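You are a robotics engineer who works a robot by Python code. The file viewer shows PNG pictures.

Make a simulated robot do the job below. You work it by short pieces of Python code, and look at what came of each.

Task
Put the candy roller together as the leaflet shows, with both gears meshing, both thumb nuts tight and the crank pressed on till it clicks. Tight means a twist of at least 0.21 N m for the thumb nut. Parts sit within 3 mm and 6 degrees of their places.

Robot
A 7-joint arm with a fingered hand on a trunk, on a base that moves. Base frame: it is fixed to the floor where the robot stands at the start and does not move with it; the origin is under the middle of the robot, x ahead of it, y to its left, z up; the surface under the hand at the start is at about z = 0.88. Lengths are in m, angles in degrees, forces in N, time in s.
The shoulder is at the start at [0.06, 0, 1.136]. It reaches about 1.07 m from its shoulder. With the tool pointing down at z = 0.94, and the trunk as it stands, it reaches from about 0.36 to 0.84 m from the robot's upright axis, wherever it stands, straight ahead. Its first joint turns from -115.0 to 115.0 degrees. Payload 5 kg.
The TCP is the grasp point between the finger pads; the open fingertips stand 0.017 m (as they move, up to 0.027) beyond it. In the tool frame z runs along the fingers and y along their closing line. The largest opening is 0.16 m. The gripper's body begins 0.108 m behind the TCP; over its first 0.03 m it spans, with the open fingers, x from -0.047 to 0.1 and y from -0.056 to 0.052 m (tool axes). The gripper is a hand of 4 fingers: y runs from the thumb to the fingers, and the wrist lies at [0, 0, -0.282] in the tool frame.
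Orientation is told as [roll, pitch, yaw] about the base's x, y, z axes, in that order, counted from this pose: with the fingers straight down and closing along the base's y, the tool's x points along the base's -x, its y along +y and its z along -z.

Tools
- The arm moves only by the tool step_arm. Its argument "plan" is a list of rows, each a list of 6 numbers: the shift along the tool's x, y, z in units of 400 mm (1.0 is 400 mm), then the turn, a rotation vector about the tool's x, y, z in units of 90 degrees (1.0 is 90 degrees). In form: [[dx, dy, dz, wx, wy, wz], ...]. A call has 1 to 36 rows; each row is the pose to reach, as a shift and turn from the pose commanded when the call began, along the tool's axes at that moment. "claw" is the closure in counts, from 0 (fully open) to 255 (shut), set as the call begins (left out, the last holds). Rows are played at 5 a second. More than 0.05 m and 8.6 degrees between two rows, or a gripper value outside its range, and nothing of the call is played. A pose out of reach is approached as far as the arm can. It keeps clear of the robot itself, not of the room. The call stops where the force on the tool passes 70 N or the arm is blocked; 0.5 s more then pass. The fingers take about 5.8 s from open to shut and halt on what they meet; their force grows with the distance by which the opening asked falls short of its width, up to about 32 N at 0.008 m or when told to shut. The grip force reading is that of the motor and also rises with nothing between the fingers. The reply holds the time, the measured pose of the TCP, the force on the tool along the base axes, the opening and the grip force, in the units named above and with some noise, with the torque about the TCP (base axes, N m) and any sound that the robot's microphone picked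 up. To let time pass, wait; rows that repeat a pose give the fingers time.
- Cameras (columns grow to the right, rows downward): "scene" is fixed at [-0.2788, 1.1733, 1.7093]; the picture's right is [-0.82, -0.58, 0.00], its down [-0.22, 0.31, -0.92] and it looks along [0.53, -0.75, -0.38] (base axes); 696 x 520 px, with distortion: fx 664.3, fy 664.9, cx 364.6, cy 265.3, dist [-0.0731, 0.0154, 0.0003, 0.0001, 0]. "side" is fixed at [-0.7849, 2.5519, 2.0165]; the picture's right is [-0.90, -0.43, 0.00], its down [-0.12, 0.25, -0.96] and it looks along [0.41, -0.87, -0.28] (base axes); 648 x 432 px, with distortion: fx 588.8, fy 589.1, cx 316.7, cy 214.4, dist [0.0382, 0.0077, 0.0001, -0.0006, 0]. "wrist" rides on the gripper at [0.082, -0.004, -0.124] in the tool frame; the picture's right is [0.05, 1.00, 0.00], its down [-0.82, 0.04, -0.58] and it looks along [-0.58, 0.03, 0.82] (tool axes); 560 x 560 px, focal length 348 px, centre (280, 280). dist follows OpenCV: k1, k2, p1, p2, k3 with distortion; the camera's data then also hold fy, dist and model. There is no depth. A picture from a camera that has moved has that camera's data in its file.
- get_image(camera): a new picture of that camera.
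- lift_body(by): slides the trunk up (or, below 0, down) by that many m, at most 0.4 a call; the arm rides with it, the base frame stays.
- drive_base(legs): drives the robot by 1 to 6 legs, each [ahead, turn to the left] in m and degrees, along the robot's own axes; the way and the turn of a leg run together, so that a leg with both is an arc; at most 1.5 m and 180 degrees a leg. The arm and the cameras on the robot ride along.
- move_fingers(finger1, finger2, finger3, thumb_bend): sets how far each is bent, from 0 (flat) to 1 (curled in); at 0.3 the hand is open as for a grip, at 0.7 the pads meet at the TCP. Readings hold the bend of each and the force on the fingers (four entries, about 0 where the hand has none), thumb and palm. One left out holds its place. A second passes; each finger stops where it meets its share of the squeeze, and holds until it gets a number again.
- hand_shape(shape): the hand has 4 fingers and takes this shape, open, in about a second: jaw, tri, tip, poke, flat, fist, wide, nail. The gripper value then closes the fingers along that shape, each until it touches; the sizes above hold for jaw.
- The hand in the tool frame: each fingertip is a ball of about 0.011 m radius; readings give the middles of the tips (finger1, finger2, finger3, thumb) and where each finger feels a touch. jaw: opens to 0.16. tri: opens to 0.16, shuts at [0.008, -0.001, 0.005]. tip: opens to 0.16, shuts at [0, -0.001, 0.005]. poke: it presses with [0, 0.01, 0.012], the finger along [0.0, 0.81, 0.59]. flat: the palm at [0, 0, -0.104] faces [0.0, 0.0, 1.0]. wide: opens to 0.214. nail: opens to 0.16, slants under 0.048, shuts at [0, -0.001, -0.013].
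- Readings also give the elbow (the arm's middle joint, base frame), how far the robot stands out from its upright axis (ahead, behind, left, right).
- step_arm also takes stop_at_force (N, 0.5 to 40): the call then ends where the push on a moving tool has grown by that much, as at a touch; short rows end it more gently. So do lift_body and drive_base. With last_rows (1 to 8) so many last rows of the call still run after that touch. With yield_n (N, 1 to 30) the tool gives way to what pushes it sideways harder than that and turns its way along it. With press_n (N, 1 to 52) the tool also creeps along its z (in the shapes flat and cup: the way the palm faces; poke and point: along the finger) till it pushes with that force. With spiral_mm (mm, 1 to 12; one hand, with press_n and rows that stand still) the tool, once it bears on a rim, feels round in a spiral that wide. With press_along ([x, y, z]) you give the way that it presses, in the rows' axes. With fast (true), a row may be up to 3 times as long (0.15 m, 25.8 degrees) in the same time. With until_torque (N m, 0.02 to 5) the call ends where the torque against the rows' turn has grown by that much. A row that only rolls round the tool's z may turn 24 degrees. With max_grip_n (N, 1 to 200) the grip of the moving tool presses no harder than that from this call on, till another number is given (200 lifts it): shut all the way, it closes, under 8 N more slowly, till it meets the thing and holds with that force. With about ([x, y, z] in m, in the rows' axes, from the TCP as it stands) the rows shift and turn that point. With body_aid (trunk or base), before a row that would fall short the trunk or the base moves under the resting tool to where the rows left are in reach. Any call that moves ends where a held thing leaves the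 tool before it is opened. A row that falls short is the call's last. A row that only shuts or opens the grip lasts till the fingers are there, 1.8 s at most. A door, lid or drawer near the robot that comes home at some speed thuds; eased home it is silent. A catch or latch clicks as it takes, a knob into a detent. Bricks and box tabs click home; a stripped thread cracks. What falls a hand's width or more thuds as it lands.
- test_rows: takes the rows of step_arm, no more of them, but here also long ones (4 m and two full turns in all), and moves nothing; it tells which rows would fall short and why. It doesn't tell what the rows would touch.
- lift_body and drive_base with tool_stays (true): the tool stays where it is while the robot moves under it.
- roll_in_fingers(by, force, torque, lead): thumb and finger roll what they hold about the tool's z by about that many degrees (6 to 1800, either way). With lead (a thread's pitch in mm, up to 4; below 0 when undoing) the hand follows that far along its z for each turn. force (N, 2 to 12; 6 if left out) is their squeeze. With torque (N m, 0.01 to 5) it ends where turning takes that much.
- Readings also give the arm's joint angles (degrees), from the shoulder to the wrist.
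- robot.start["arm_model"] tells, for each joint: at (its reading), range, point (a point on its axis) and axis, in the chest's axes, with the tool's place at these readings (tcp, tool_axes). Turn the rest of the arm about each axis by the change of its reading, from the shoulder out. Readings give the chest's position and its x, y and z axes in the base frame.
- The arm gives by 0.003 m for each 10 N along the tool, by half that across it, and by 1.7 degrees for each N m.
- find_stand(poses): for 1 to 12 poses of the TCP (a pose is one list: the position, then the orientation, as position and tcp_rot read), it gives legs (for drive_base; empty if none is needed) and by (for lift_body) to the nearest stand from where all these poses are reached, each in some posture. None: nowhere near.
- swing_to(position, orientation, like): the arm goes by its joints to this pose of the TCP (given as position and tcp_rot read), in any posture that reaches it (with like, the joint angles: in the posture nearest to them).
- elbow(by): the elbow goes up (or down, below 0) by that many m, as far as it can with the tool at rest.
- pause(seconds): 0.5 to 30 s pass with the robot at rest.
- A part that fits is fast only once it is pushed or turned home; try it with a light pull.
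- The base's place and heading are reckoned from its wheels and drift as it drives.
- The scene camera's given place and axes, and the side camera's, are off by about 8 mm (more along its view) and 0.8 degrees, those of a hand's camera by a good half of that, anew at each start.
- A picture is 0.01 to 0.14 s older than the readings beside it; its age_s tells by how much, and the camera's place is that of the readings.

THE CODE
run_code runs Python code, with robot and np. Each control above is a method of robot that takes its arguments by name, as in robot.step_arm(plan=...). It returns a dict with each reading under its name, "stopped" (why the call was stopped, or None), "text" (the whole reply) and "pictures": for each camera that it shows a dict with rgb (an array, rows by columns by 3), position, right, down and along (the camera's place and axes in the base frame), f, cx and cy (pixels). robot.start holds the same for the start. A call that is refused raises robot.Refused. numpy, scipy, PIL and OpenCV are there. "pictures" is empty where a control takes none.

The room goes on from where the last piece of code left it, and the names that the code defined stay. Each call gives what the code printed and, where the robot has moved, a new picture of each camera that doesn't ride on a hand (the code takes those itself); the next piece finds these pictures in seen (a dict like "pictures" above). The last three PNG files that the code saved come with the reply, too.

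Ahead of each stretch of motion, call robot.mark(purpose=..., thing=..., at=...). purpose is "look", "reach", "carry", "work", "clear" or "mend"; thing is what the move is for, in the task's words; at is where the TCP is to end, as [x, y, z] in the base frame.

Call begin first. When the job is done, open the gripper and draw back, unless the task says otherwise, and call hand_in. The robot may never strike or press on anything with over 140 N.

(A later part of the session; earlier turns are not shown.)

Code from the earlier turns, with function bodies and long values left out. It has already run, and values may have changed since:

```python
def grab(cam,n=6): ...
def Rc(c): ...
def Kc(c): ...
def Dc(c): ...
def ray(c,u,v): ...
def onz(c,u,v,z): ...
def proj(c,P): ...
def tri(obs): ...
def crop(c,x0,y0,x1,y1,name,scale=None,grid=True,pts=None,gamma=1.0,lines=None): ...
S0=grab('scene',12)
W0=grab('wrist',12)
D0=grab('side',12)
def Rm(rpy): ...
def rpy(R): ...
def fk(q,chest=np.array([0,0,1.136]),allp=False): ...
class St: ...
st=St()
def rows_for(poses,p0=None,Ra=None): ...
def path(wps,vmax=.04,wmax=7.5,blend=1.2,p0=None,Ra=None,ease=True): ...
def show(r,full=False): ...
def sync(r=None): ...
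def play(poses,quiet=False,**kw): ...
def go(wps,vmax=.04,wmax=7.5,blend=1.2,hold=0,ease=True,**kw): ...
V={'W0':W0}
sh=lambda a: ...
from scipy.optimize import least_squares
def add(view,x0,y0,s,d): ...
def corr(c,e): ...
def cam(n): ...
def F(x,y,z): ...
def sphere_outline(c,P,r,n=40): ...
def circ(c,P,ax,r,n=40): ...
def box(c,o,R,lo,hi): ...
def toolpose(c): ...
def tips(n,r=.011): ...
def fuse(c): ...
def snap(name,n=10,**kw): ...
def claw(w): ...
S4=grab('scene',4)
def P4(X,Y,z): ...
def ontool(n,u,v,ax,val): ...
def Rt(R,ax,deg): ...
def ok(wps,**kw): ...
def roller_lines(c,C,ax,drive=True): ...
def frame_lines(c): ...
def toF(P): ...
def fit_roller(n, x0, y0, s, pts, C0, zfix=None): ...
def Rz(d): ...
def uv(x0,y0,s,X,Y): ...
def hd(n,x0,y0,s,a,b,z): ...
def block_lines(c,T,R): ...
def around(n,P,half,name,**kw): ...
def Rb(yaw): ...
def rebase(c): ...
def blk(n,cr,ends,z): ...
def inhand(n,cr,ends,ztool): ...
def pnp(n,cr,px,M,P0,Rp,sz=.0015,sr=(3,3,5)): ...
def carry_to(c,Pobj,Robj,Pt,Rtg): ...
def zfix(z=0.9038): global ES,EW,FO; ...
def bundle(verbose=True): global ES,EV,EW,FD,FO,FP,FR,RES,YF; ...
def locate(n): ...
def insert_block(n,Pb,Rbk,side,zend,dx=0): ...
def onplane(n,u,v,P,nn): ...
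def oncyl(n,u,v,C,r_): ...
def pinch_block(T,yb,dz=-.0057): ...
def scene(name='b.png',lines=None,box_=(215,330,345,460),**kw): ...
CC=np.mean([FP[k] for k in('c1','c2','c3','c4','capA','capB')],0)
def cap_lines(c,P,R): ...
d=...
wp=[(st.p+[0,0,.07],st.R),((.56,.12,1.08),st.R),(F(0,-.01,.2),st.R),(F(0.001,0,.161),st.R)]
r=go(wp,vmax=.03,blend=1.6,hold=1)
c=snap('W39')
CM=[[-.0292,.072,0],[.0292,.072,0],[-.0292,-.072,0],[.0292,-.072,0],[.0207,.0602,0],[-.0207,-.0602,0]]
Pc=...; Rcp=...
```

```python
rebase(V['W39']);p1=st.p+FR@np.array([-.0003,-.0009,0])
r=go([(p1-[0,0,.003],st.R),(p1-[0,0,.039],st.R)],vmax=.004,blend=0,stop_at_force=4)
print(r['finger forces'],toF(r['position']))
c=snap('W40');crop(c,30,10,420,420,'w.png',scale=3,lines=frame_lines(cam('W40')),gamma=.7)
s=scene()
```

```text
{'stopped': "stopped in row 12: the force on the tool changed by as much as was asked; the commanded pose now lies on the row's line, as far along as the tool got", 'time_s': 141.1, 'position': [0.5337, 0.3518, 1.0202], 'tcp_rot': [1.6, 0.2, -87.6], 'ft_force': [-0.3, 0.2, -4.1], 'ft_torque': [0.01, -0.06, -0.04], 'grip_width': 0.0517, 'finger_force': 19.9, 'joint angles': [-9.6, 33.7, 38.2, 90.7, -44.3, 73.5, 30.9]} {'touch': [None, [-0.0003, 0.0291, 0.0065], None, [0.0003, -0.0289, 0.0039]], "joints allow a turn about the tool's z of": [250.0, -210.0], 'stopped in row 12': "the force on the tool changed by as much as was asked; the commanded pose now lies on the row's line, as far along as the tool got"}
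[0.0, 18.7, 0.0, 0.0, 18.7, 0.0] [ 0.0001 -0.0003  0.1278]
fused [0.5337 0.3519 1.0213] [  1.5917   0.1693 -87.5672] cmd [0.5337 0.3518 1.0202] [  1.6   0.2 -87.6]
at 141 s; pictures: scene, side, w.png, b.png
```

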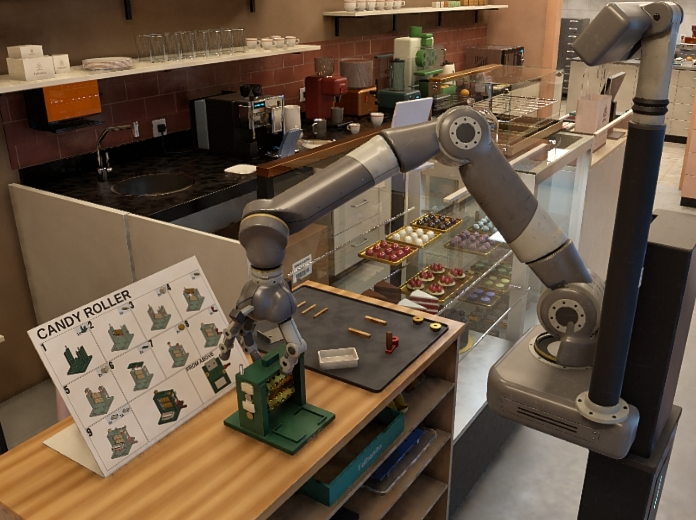

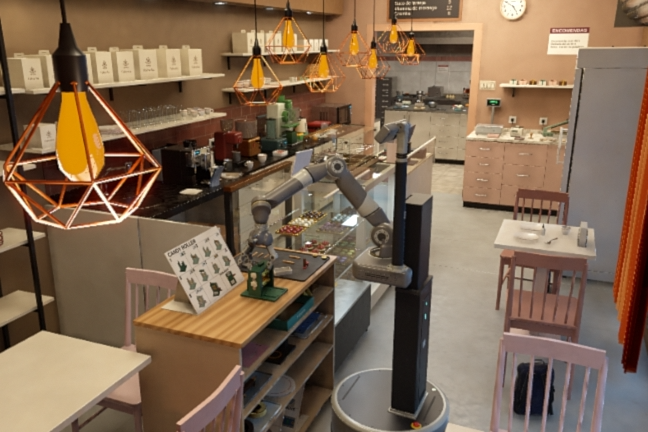

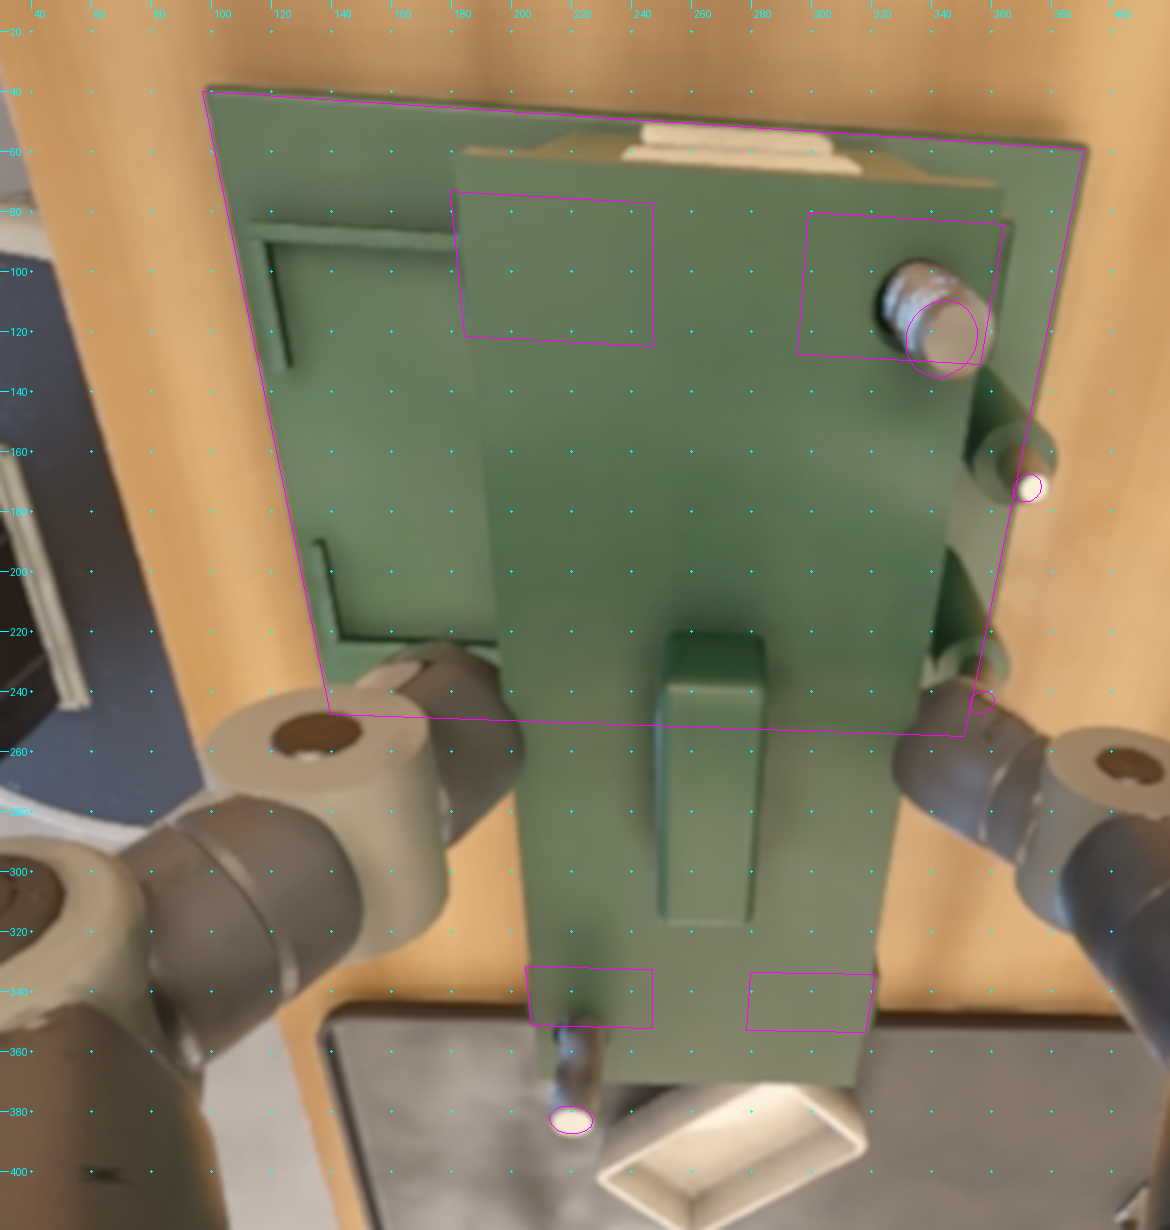

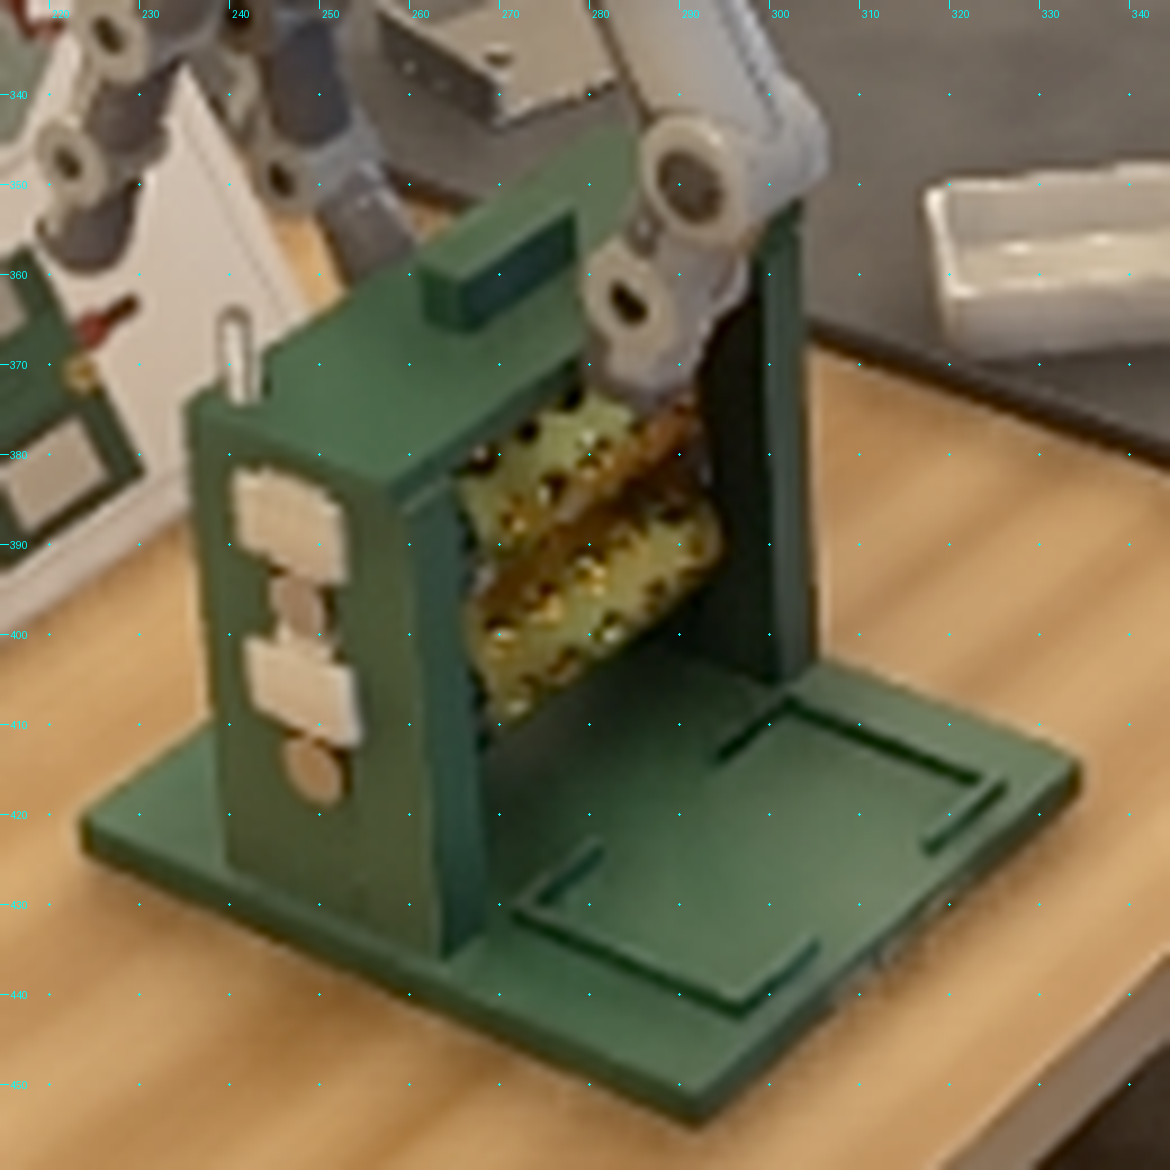

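```python
zr=.889
fr=[onz(cam('W0'),*uv(70,60,4,X,Y),zr) for X,Y in[(130,62),(500,65),(1150,70)]]+[onz(cam('W28'),*uv(0,0,2,X,Y),zr) for X,Y in[(1030,10),(975,220),(917,440)]]
rr=[onz(cam('W0'),*uv(70,60,4,X,Y),zr) for X,Y in[(72,120),(130,345),(200,600)]]+[onz(cam('W35'),*uv(0,0,2,X,Y),zr) for X,Y in[(310,683),(800,690)]]
print(np.array(fr)[:,:2],np.array(rr)[:,:2])
q=[onz(cam('W28'),*uv(0,0,2,X,Y),.899) for X,Y in[(587,22),(727,22),(657,22),(650,105),(637,22),(678,22),(928,79)]];print(np.array(q))
crop(V['W17'],250,340,300,440,'a.png',scale=12,gamma=.7)
crop(V['W9'],350,170,520,360,'b.png',scale=6,gamma=1.2)
```

```text
[[ 0.4284 -0.1781]
 [ 0.4229 -0.0692]
 [ 0.4132  0.1224]
 [ 0.4278 -0.1813]
 [ 0.4244 -0.1414]
 [ 0.4196 -0.0831]] [[ 0.4447 -0.1992]
 [ 0.5101 -0.1975]
 [ 0.6    -0.1936]
 [ 0.5212 -0.1975]
 [ 0.7098 -0.1886]]
[[ 0.5208 -0.1767  0.899 ]
 [ 0.4932 -0.1773  0.899 ]
 [ 0.5071 -0.177   0.899 ]
 [ 0.5071 -0.1633  0.899 ]
 [ 0.511  -0.1769  0.899 ]
 [ 0.5029 -0.1771  0.899 ]
 [ 0.45   -0.1691  0.899 ]]
at 141 s; pictures: a.png, b.png
```

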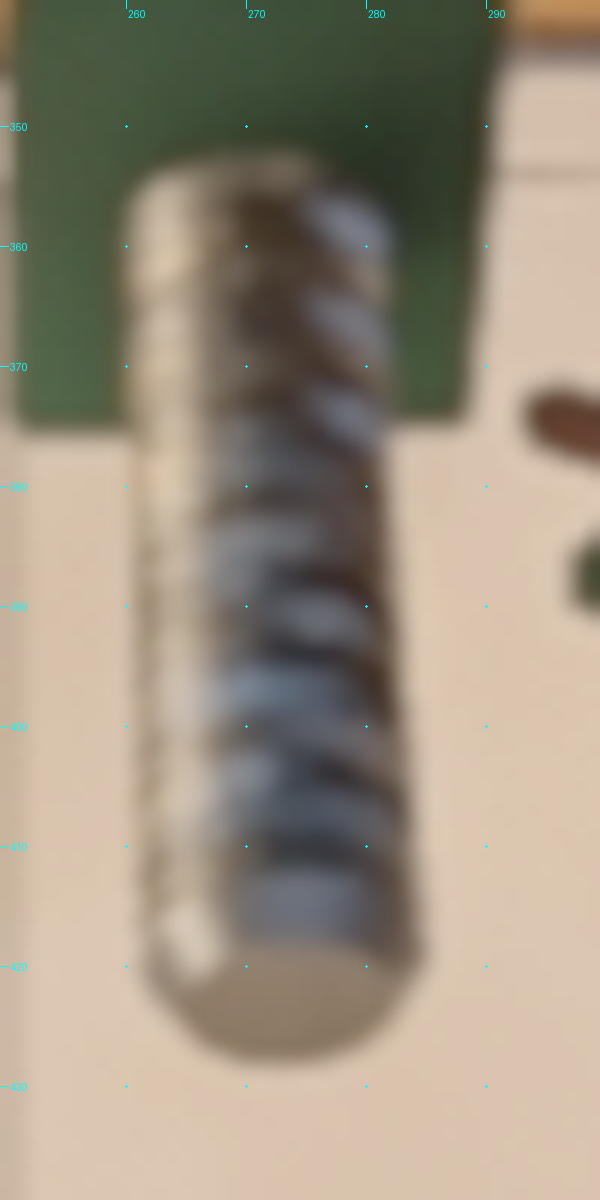

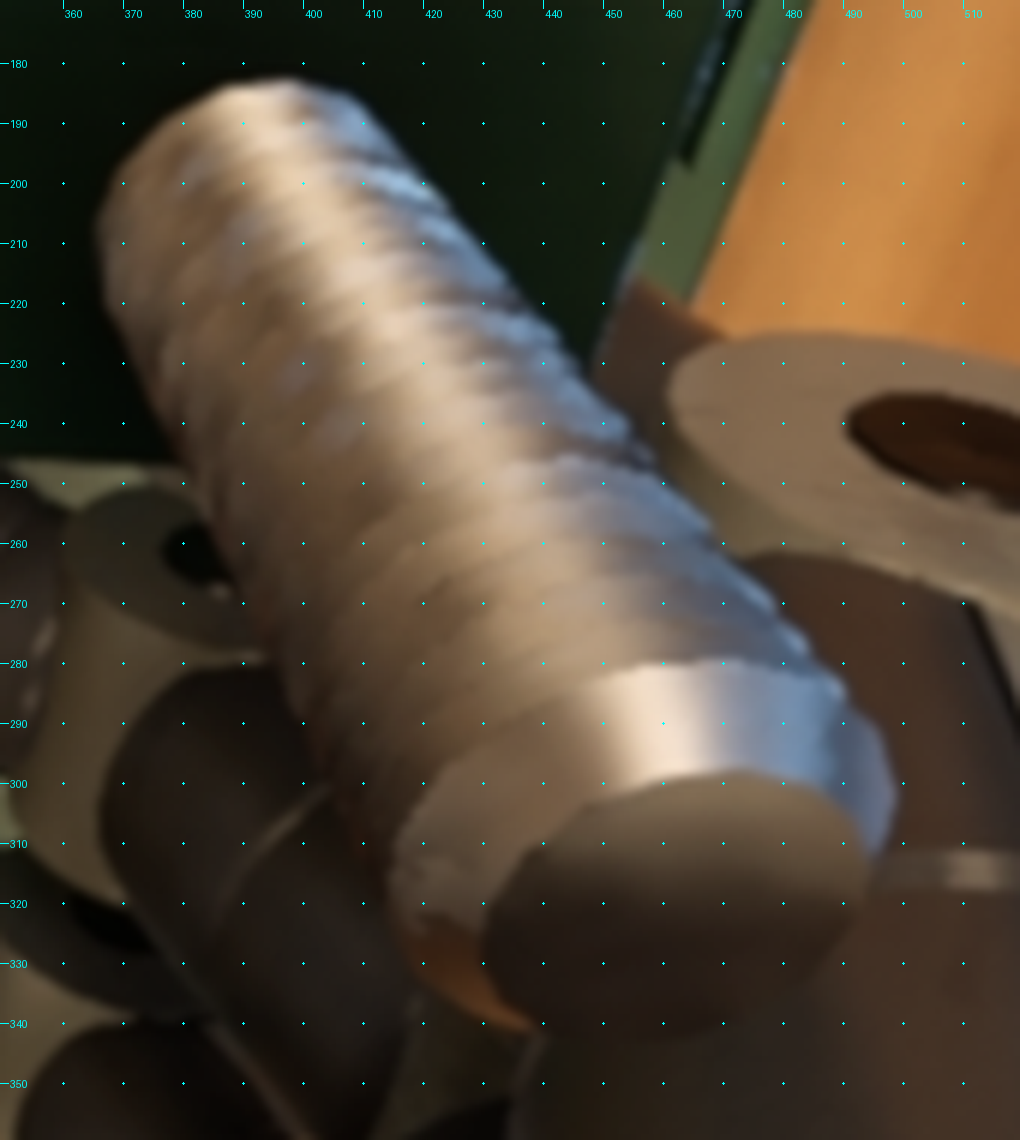

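```python
crop(S4,230,90,570,420,'a.png',scale=4,gamma=.7)
crop(D0,200,110,400,380,'b.png',scale=5,gamma=.7)
crop(W0,0,40,260,560,'c.png',scale=3,gamma=.7)
```

```text
at 141 s; pictures: a.png, b.png, c.png
```

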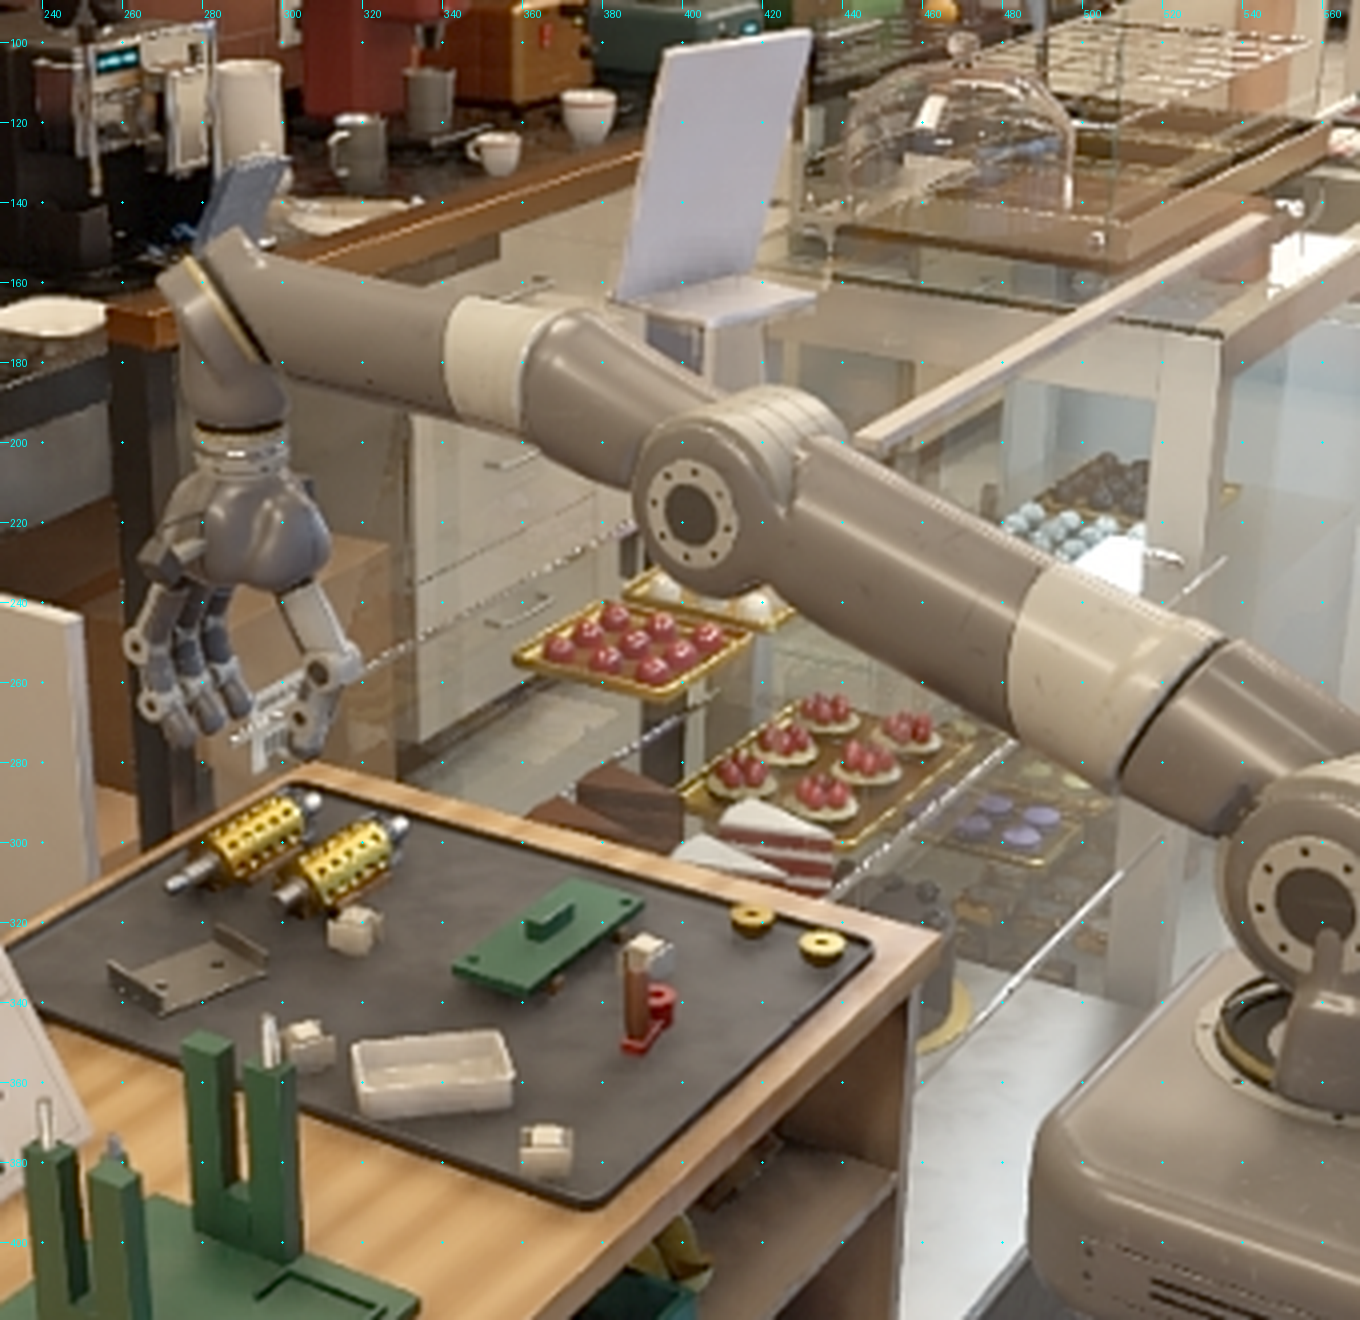

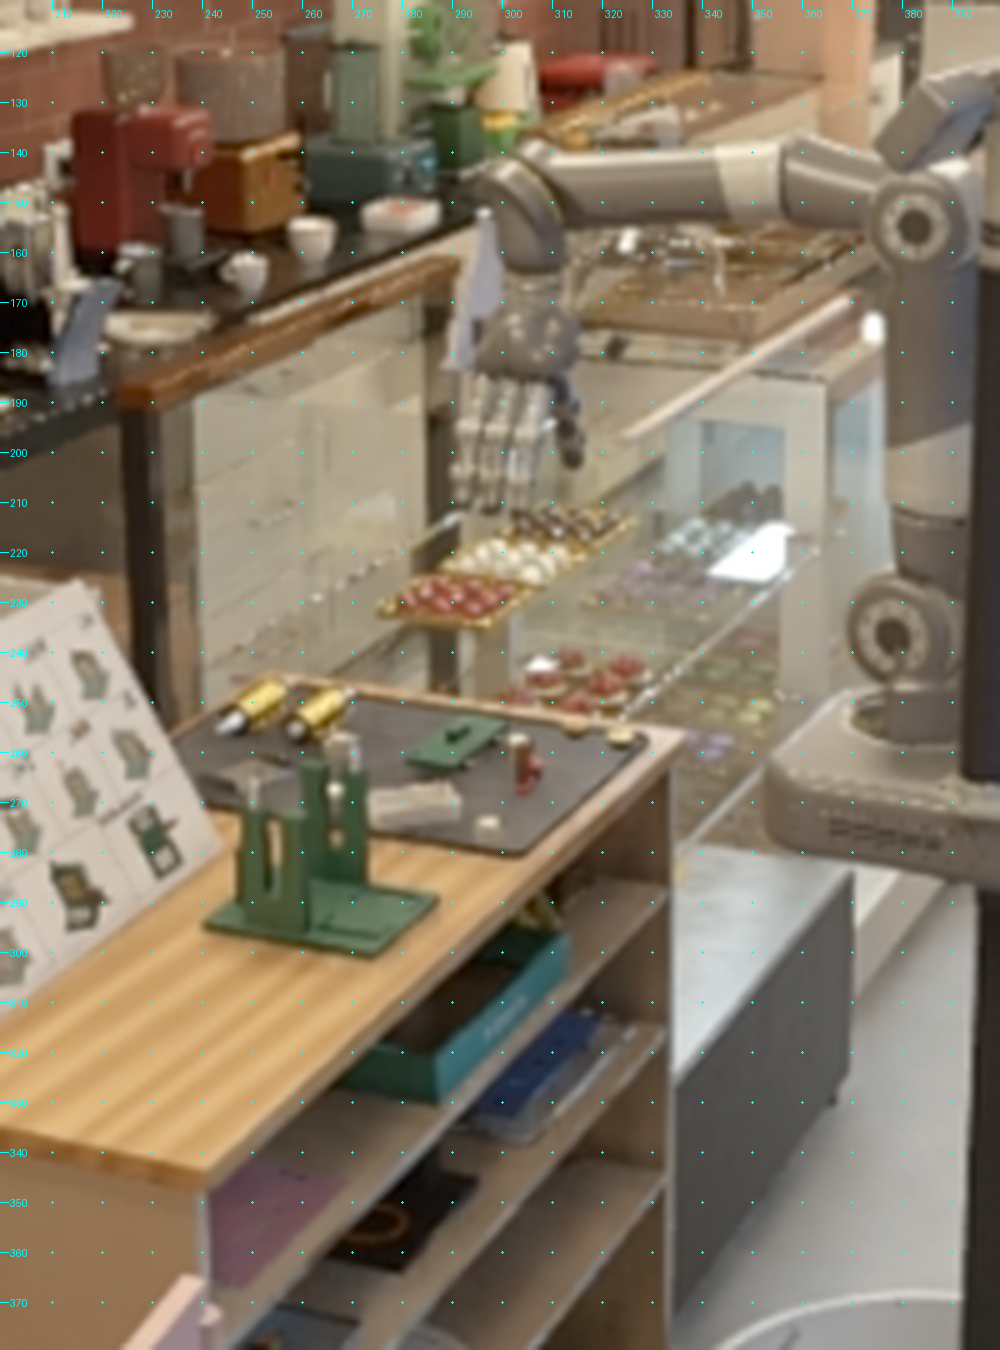

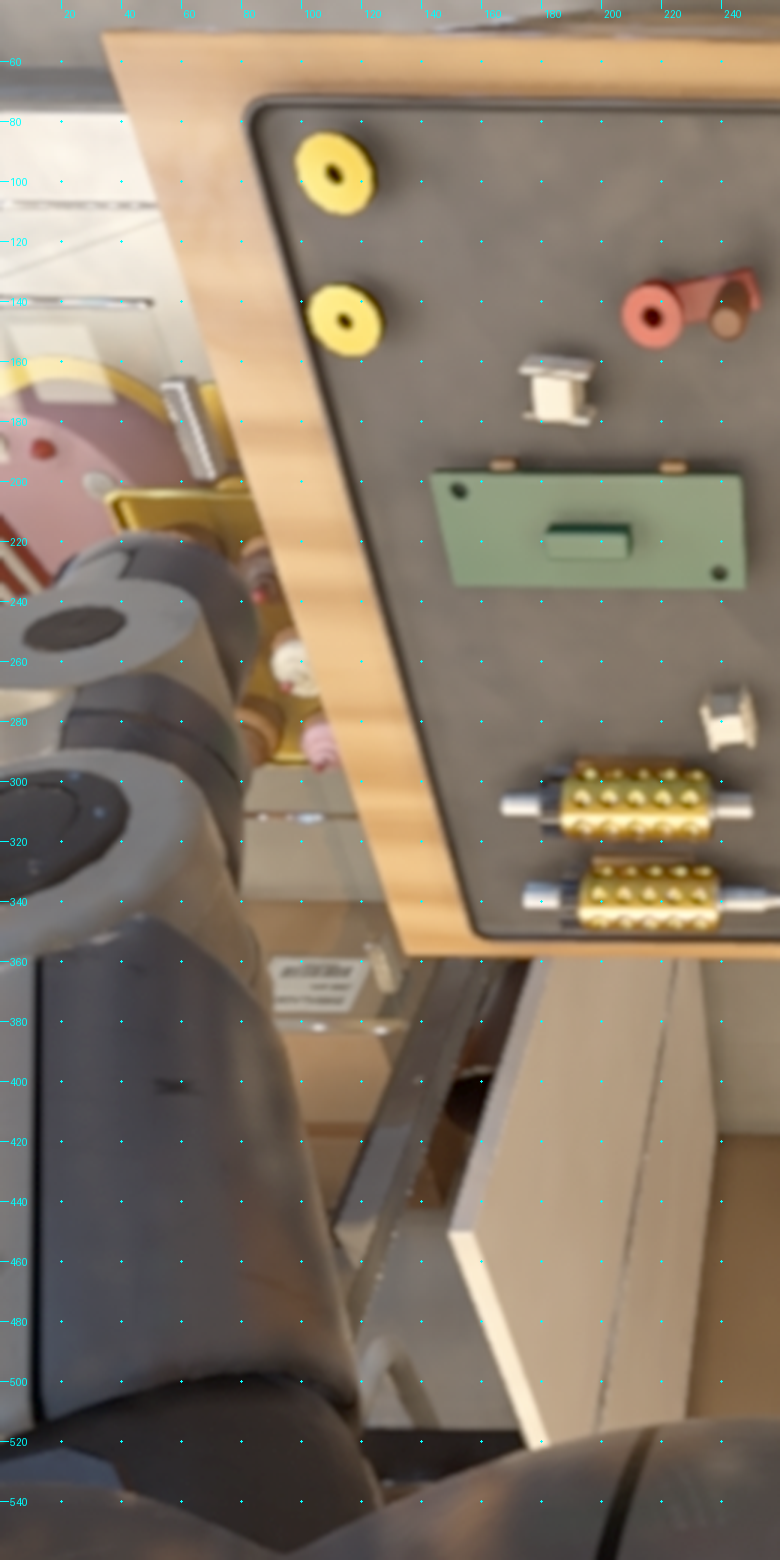

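```python
Sc=corr(S0,ES)
tc=tri([(Sc,*uv(230,90,4,942,932)),(cam('W0'),*uv(0,40,3,104,34))]);print('table corner',tc)
tc2=tri([(Sc,*uv(230,90,4,313,761)),(cam('W0'),*uv(0,40,3,405,955))]);print('table corner2',tc2)
Pk=[tc[0],tc2[0],FP['nut1'],FP['nut2'],F(FD['xf'],-FD['yh'],0),F(FD['xf'],FD['yh'],0),F(FD['xb'],FD['yh'],0),FP['handle']]
Uk=np.array([uv(200,110,5,*a) for a in[(686,733),(257,676),(621,733),(574,722),(439,898),(375,945),(204,917),(518,742)]])
s_=least_squares(lambda e:np.r_[((proj(corr(D0,e/1000),Pk)-Uk)/.5).ravel(),e[:3]/10,e[3:]/14],np.zeros(6),jac='3-point');ED=s_.x/1000;Dc_=corr(D0,ED);print(s_.x,s_.fun[:16].round(1))
for nm,a,b in[('rail',(160,322),(142,398)),('railL',(107,308),(118,390)),('lamp',(866,441),(627,438)),('tray',(513,660),(378,610)),('sign',(612,300),(447,368))]:
    print(nm,tri([(Sc,*uv(230,90,4,*a)),(Dc_,*uv(200,110,5,*b))]))
print('shelf',tri([(Sc,*uv(230,90,4,230,740)),(cam('W0'),*uv(0,40,3,402,1025))]))
print('partition',tri([(Sc,*uv(230,90,4,80,617)),(cam('W0'),*uv(0,40,3,450,1232))]))
for z in(.7,.8,.9,1.): print(z,onz(cam('W0'),*uv(0,40,3,152,302),z),onz(cam('W0'),*uv(0,40,3,402,1025),z))
```

```text
table corner (array([ 0.4085, -0.2553,  0.8807]), [array([-0.3,  0.1]), array([-0.7, -0.7])])
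table corner2 (array([ 0.9316, -0.2367,  0.8782]), [array([-0.3, -0.3]), array([-0. , -0.6])])
[-11.7849  13.7662   0.1385   0.137   11.1886   4.8907] [-0.9 -1.   3.2 -1.2 -1.6  0.6 -0.6  0.9  0.6 -2.4 -0.5  2.2 -1.2  1.4  1.  -0.4]
rail (array([ 1.1349, -0.3122,  1.1717]), [array([0. , 0.2]), array([-0. , -0.1])])
railL (array([ 1.1182, -0.238 ,  1.2003]), [array([0.1, 0.5]), array([-0. , -0.3])])
lamp (array([ 0.4673, -0.2299,  1.2139]), [array([0.3, 0.4]), array([-0.1, -0.2])])
tray (array([ 0.9001, -0.4547,  0.8954]), [array([-0.1, -0.1]), array([0. , 0.1])])
sign (array([ 0.7759, -0.4088,  1.2216]), [array([-0. , -0.1]), array([0., 0.])])
shelf (array([ 1.041 , -0.2669,  0.8551]), [array([0.2, 0.3]), array([-0. ,  0.6])])
partition (array([ 1.1508, -0.2185,  0.9526]), [array([-0.1, -0.2]), array([ 0.1, -0.3])])
0.7 [ 0.5597 -0.3807  0.7   ] [ 1.242  -0.3573  0.7   ]
0.8 [ 0.5317 -0.3186  0.8   ] [ 1.1111 -0.2988  0.8   ]
0.9 [ 0.5038 -0.2566  0.9   ] [ 0.9802 -0.2402  0.9   ]
1.0 [ 0.4758 -0.1945  1.    ] [ 0.8493 -0.1816  1.    ]
at 141 s; pictures: none, as the robot has not moved
```

```python
robot.mark(purpose='clear',thing='top plate',at=list(F(0,0,.19)))
st.p=(st.p+V['W40']['tp'])/2
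r=play([(st.p-[0,0,.001],st.R)]*3,claw=claw(.068))
r=go([(st.p+[0,0,.06],st.R)],vmax=.03)
c=snap('W41',6);crop(c,100,30,420,380,'b.png',scale=3,lines=frame_lines(cam('W41'))+cap_lines(cam('W41'),F(0,0,.1235),FR),gamma=.7)
TB=0.;N2=np.array([.5071,-.177,.899])
robot.mark(purpose='reach',thing='thumb nut',at=list(N2))
wp=[((.53,.2,1.08),Rb(-86)),((N2[0],N2[1]+.015,.99),Rb(-82)),(N2+[0,0,.04],Rb(-82))]
def nut_lines(c,P,ax=np.array([0,0,1.])): return [circ(c,P,ax,.0138),circ(c,P,ax,.0041),circ(c,P-ax*.0162,ax,.0138)]
if ok(wp):
    r=go(wp,blend=1.6,claw=claw(.034))
    print(r['elbow'])
    c=snap('W42');cr=around('W42',N2,100,'a.png',lines=nut_lines(cam('W42'),N2),gamma=.8)
```

```text
{'stopped': None, 'time_s': 142.2, 'position': [0.5325, 0.3512, 1.0197], 'tcp_rot': [1.4, 0.2, -87.5], 'ft_force': [0.6, 0.3, 0.3], 'ft_torque': [0.0, 0.0, -0.01], 'grip_width': 0.0673, 'finger_force': 0.1, 'joint angles': [-9.6, 33.8, 38.2, 90.6, -44.3, 73.4, 30.9]} {'mean force': [0.04, -0.5, 0.87], "joints allow a turn about the tool's z of": [250.0, -210.0]}
{'stopped': None, 'time_s': 143.4, 'position': [0.5325, 0.3529, 1.0801], 'tcp_rot': [1.6, 0.2, -87.5], 'ft_force': [-0.5, -0.4, -0.9], 'ft_torque': [0.01, 0.01, 0.0], 'grip_width': 0.0679, 'finger_force': 0.0, 'joint angles': [-9.7, 30.2, 38.5, 86.4, -43.9, 81.7, 25.5]} {"joints allow a turn about the tool's z of": [160.0, -210.0]}
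fused [0.5325 0.3524 1.0805] [  1.6202   0.2042 -87.5227] cmd [0.5337 0.3519 1.0798] [  1.6   0.2 -87.6]
every row is in reach
{'stopped': None, 'time_s': 147.1, 'position': [0.5077, -0.1793, 0.9399], 'tcp_rot': [-0.2, -0.1, -81.8], 'ft_force': [-0.4, -0.5, -0.6], 'ft_torque': [0.02, -0.03, 0.0], 'grip_width': 0.0319, 'finger_force': 0.1, 'joint angles': [43.5, 24.7, 25.7, 114.2, -28.8, 51.8, -31.0]} {"joints allow a turn about the tool's z of": [330.0, -160.0]}
[0.2129, -0.1201, 1.4777]
fused [ 0.5078 -0.1789  0.9406] [ -0.1717  -0.0321 -81.6991] cmd [ 0.5071 -0.177   0.939 ] [  0.   0. -82.]
a.png crop 169 118 6
at 147 s; pictures: scene, side, b.png, w.png, a.png
```

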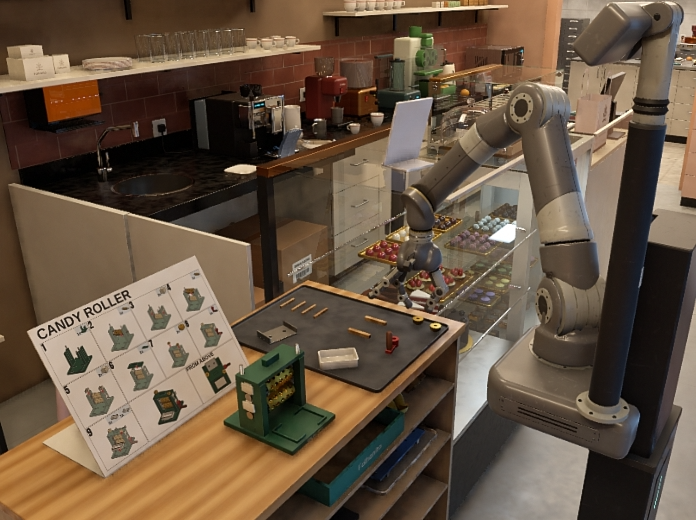

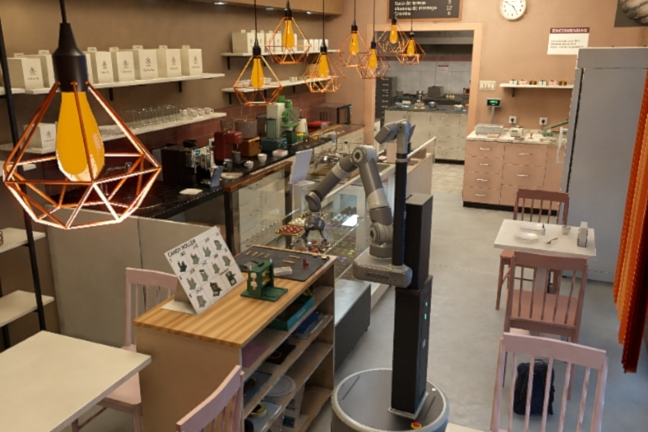

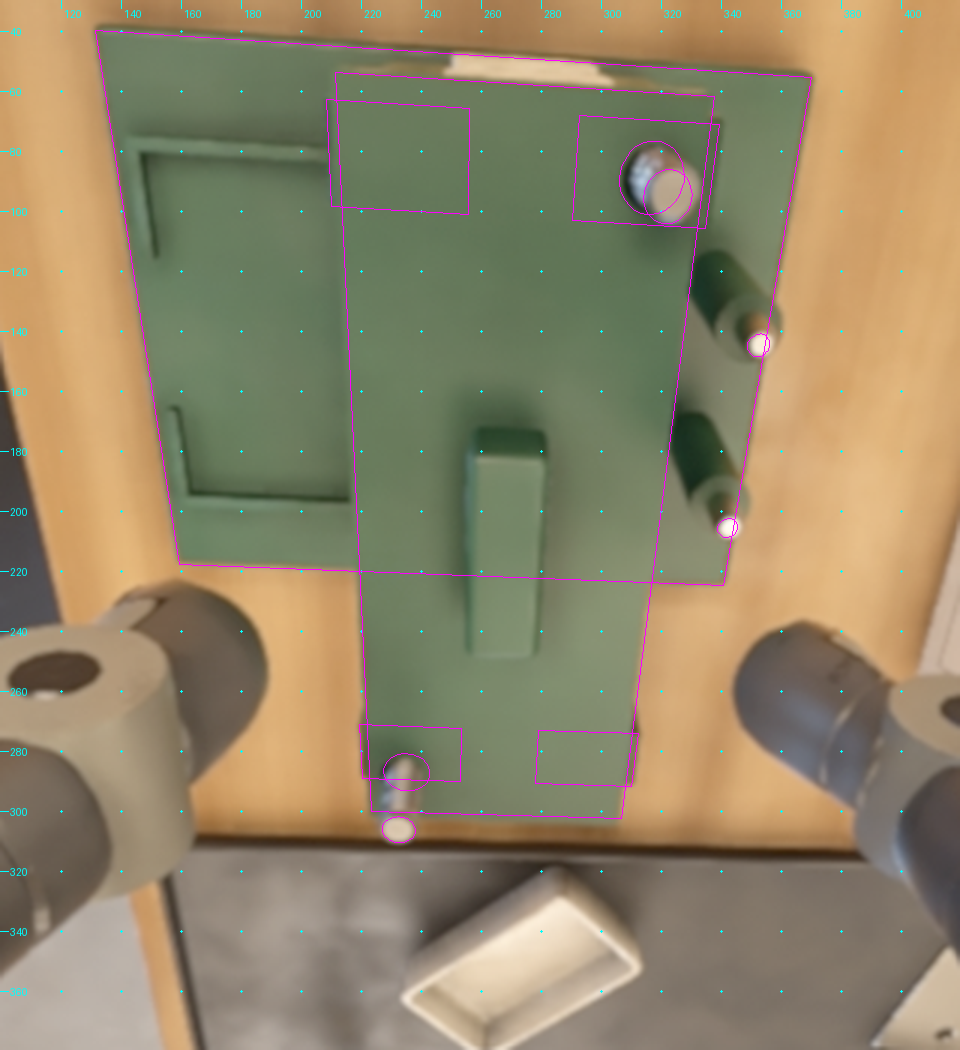

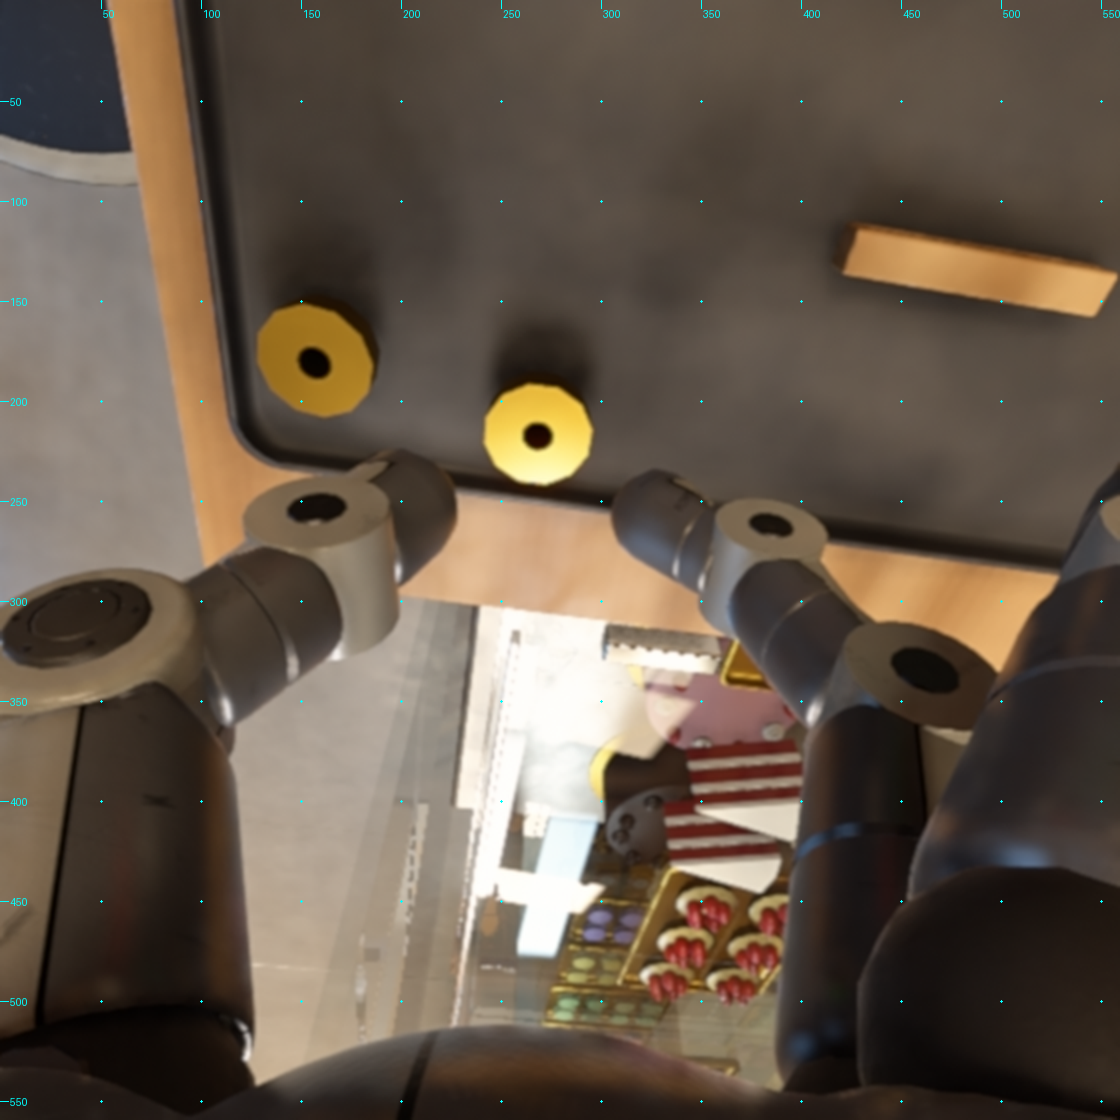

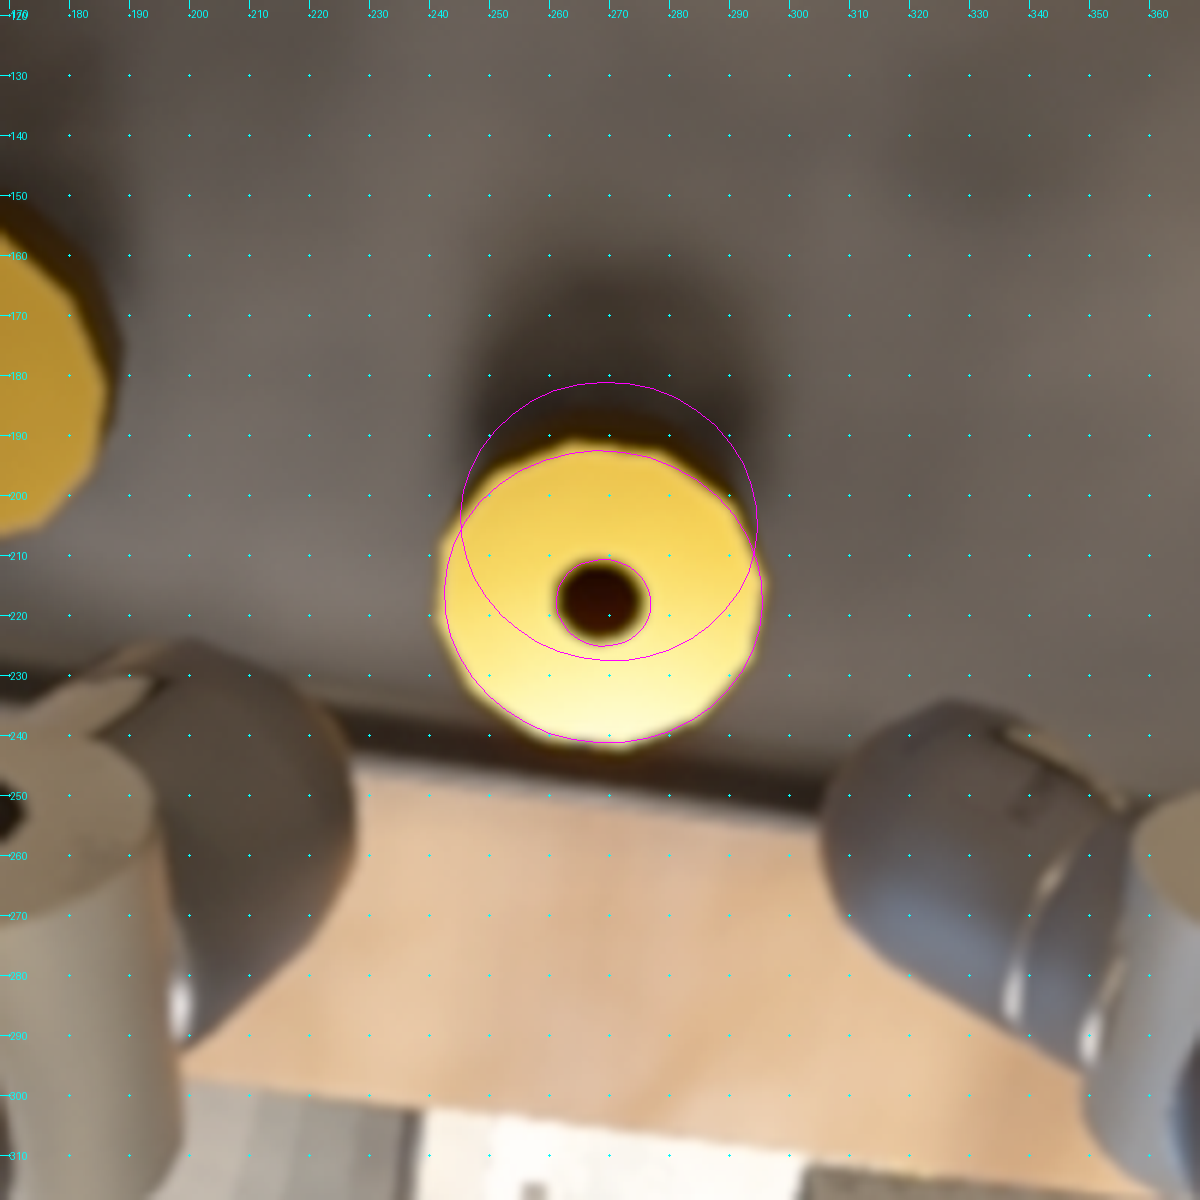

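```python
N2=onz(cam('W42'),*uv(*cr,600,602),.899);N1=onz(cam('W42'),*uv(0,0,2,314,362),.899);print(N2,N1)
rebase(V['W42']);Rg=Rb(-83);pg=N2-Rg@np.array([0,-.0005,0]);pg[2]=.9015
r=go([(pg+[0,0,.02],Rg),(pg,Rg)],vmax=.005,stop_at_force=2.5);print(r['finger forces'],r['fingertips'])
c=snap('W43',6);cr=around('W43',N2,100,'a.png',lines=nut_lines(cam('W43'),N2)+tips('W43'),gamma=.8)
```

```text
[ 0.5068 -0.1769  0.899 ] [ 0.4496 -0.1685  0.899 ]
{'stopped': "stopped in row 10: the force on the tool changed by as much as was asked; the commanded pose now lies on the row's line, as far along as the tool got", 'time_s': 149.8, 'position': [0.5073, -0.1773, 0.9043], 'tcp_rot': [-0.2, 0.0, -83.1], 'ft_force': [0.8, 0.3, -0.5], 'ft_torque': [0.02, 0.02, 0.03], 'grip_width': 0.0324, 'finger_force': 0.1, 'joint angles': [41.5, 28.4, 23.6, 115.4, -29.5, 46.3, -25.9]} {'touch': [None, [-0.0016, 0.0257, 0.0188], None, None], "joints allow a turn about the tool's z of": [320.0, -170.0], 'stopped in row 10': "the force on the tool changed by as much as was asked; the commanded pose now lies on the row's line, as far along as the tool got"}
[0.0, 0.5, 0.0, 0.0, 0.3, 0.0] [[0.0305, 0.1213, -0.0119], [0.0004, 0.0273, 0.006], [-0.0305, 0.1251, -0.0151], [0.0002, -0.0304, 0.0038]]
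fused [ 0.5076 -0.1765  0.9037] [ -0.1985   0.0331 -83.0181] cmd [ 0.5073 -0.1773  0.9043] [ -0.2   0.  -83.1]
a.png crop 165 159 6
at 150 s; pictures: scene, side, w.png, a.png
```

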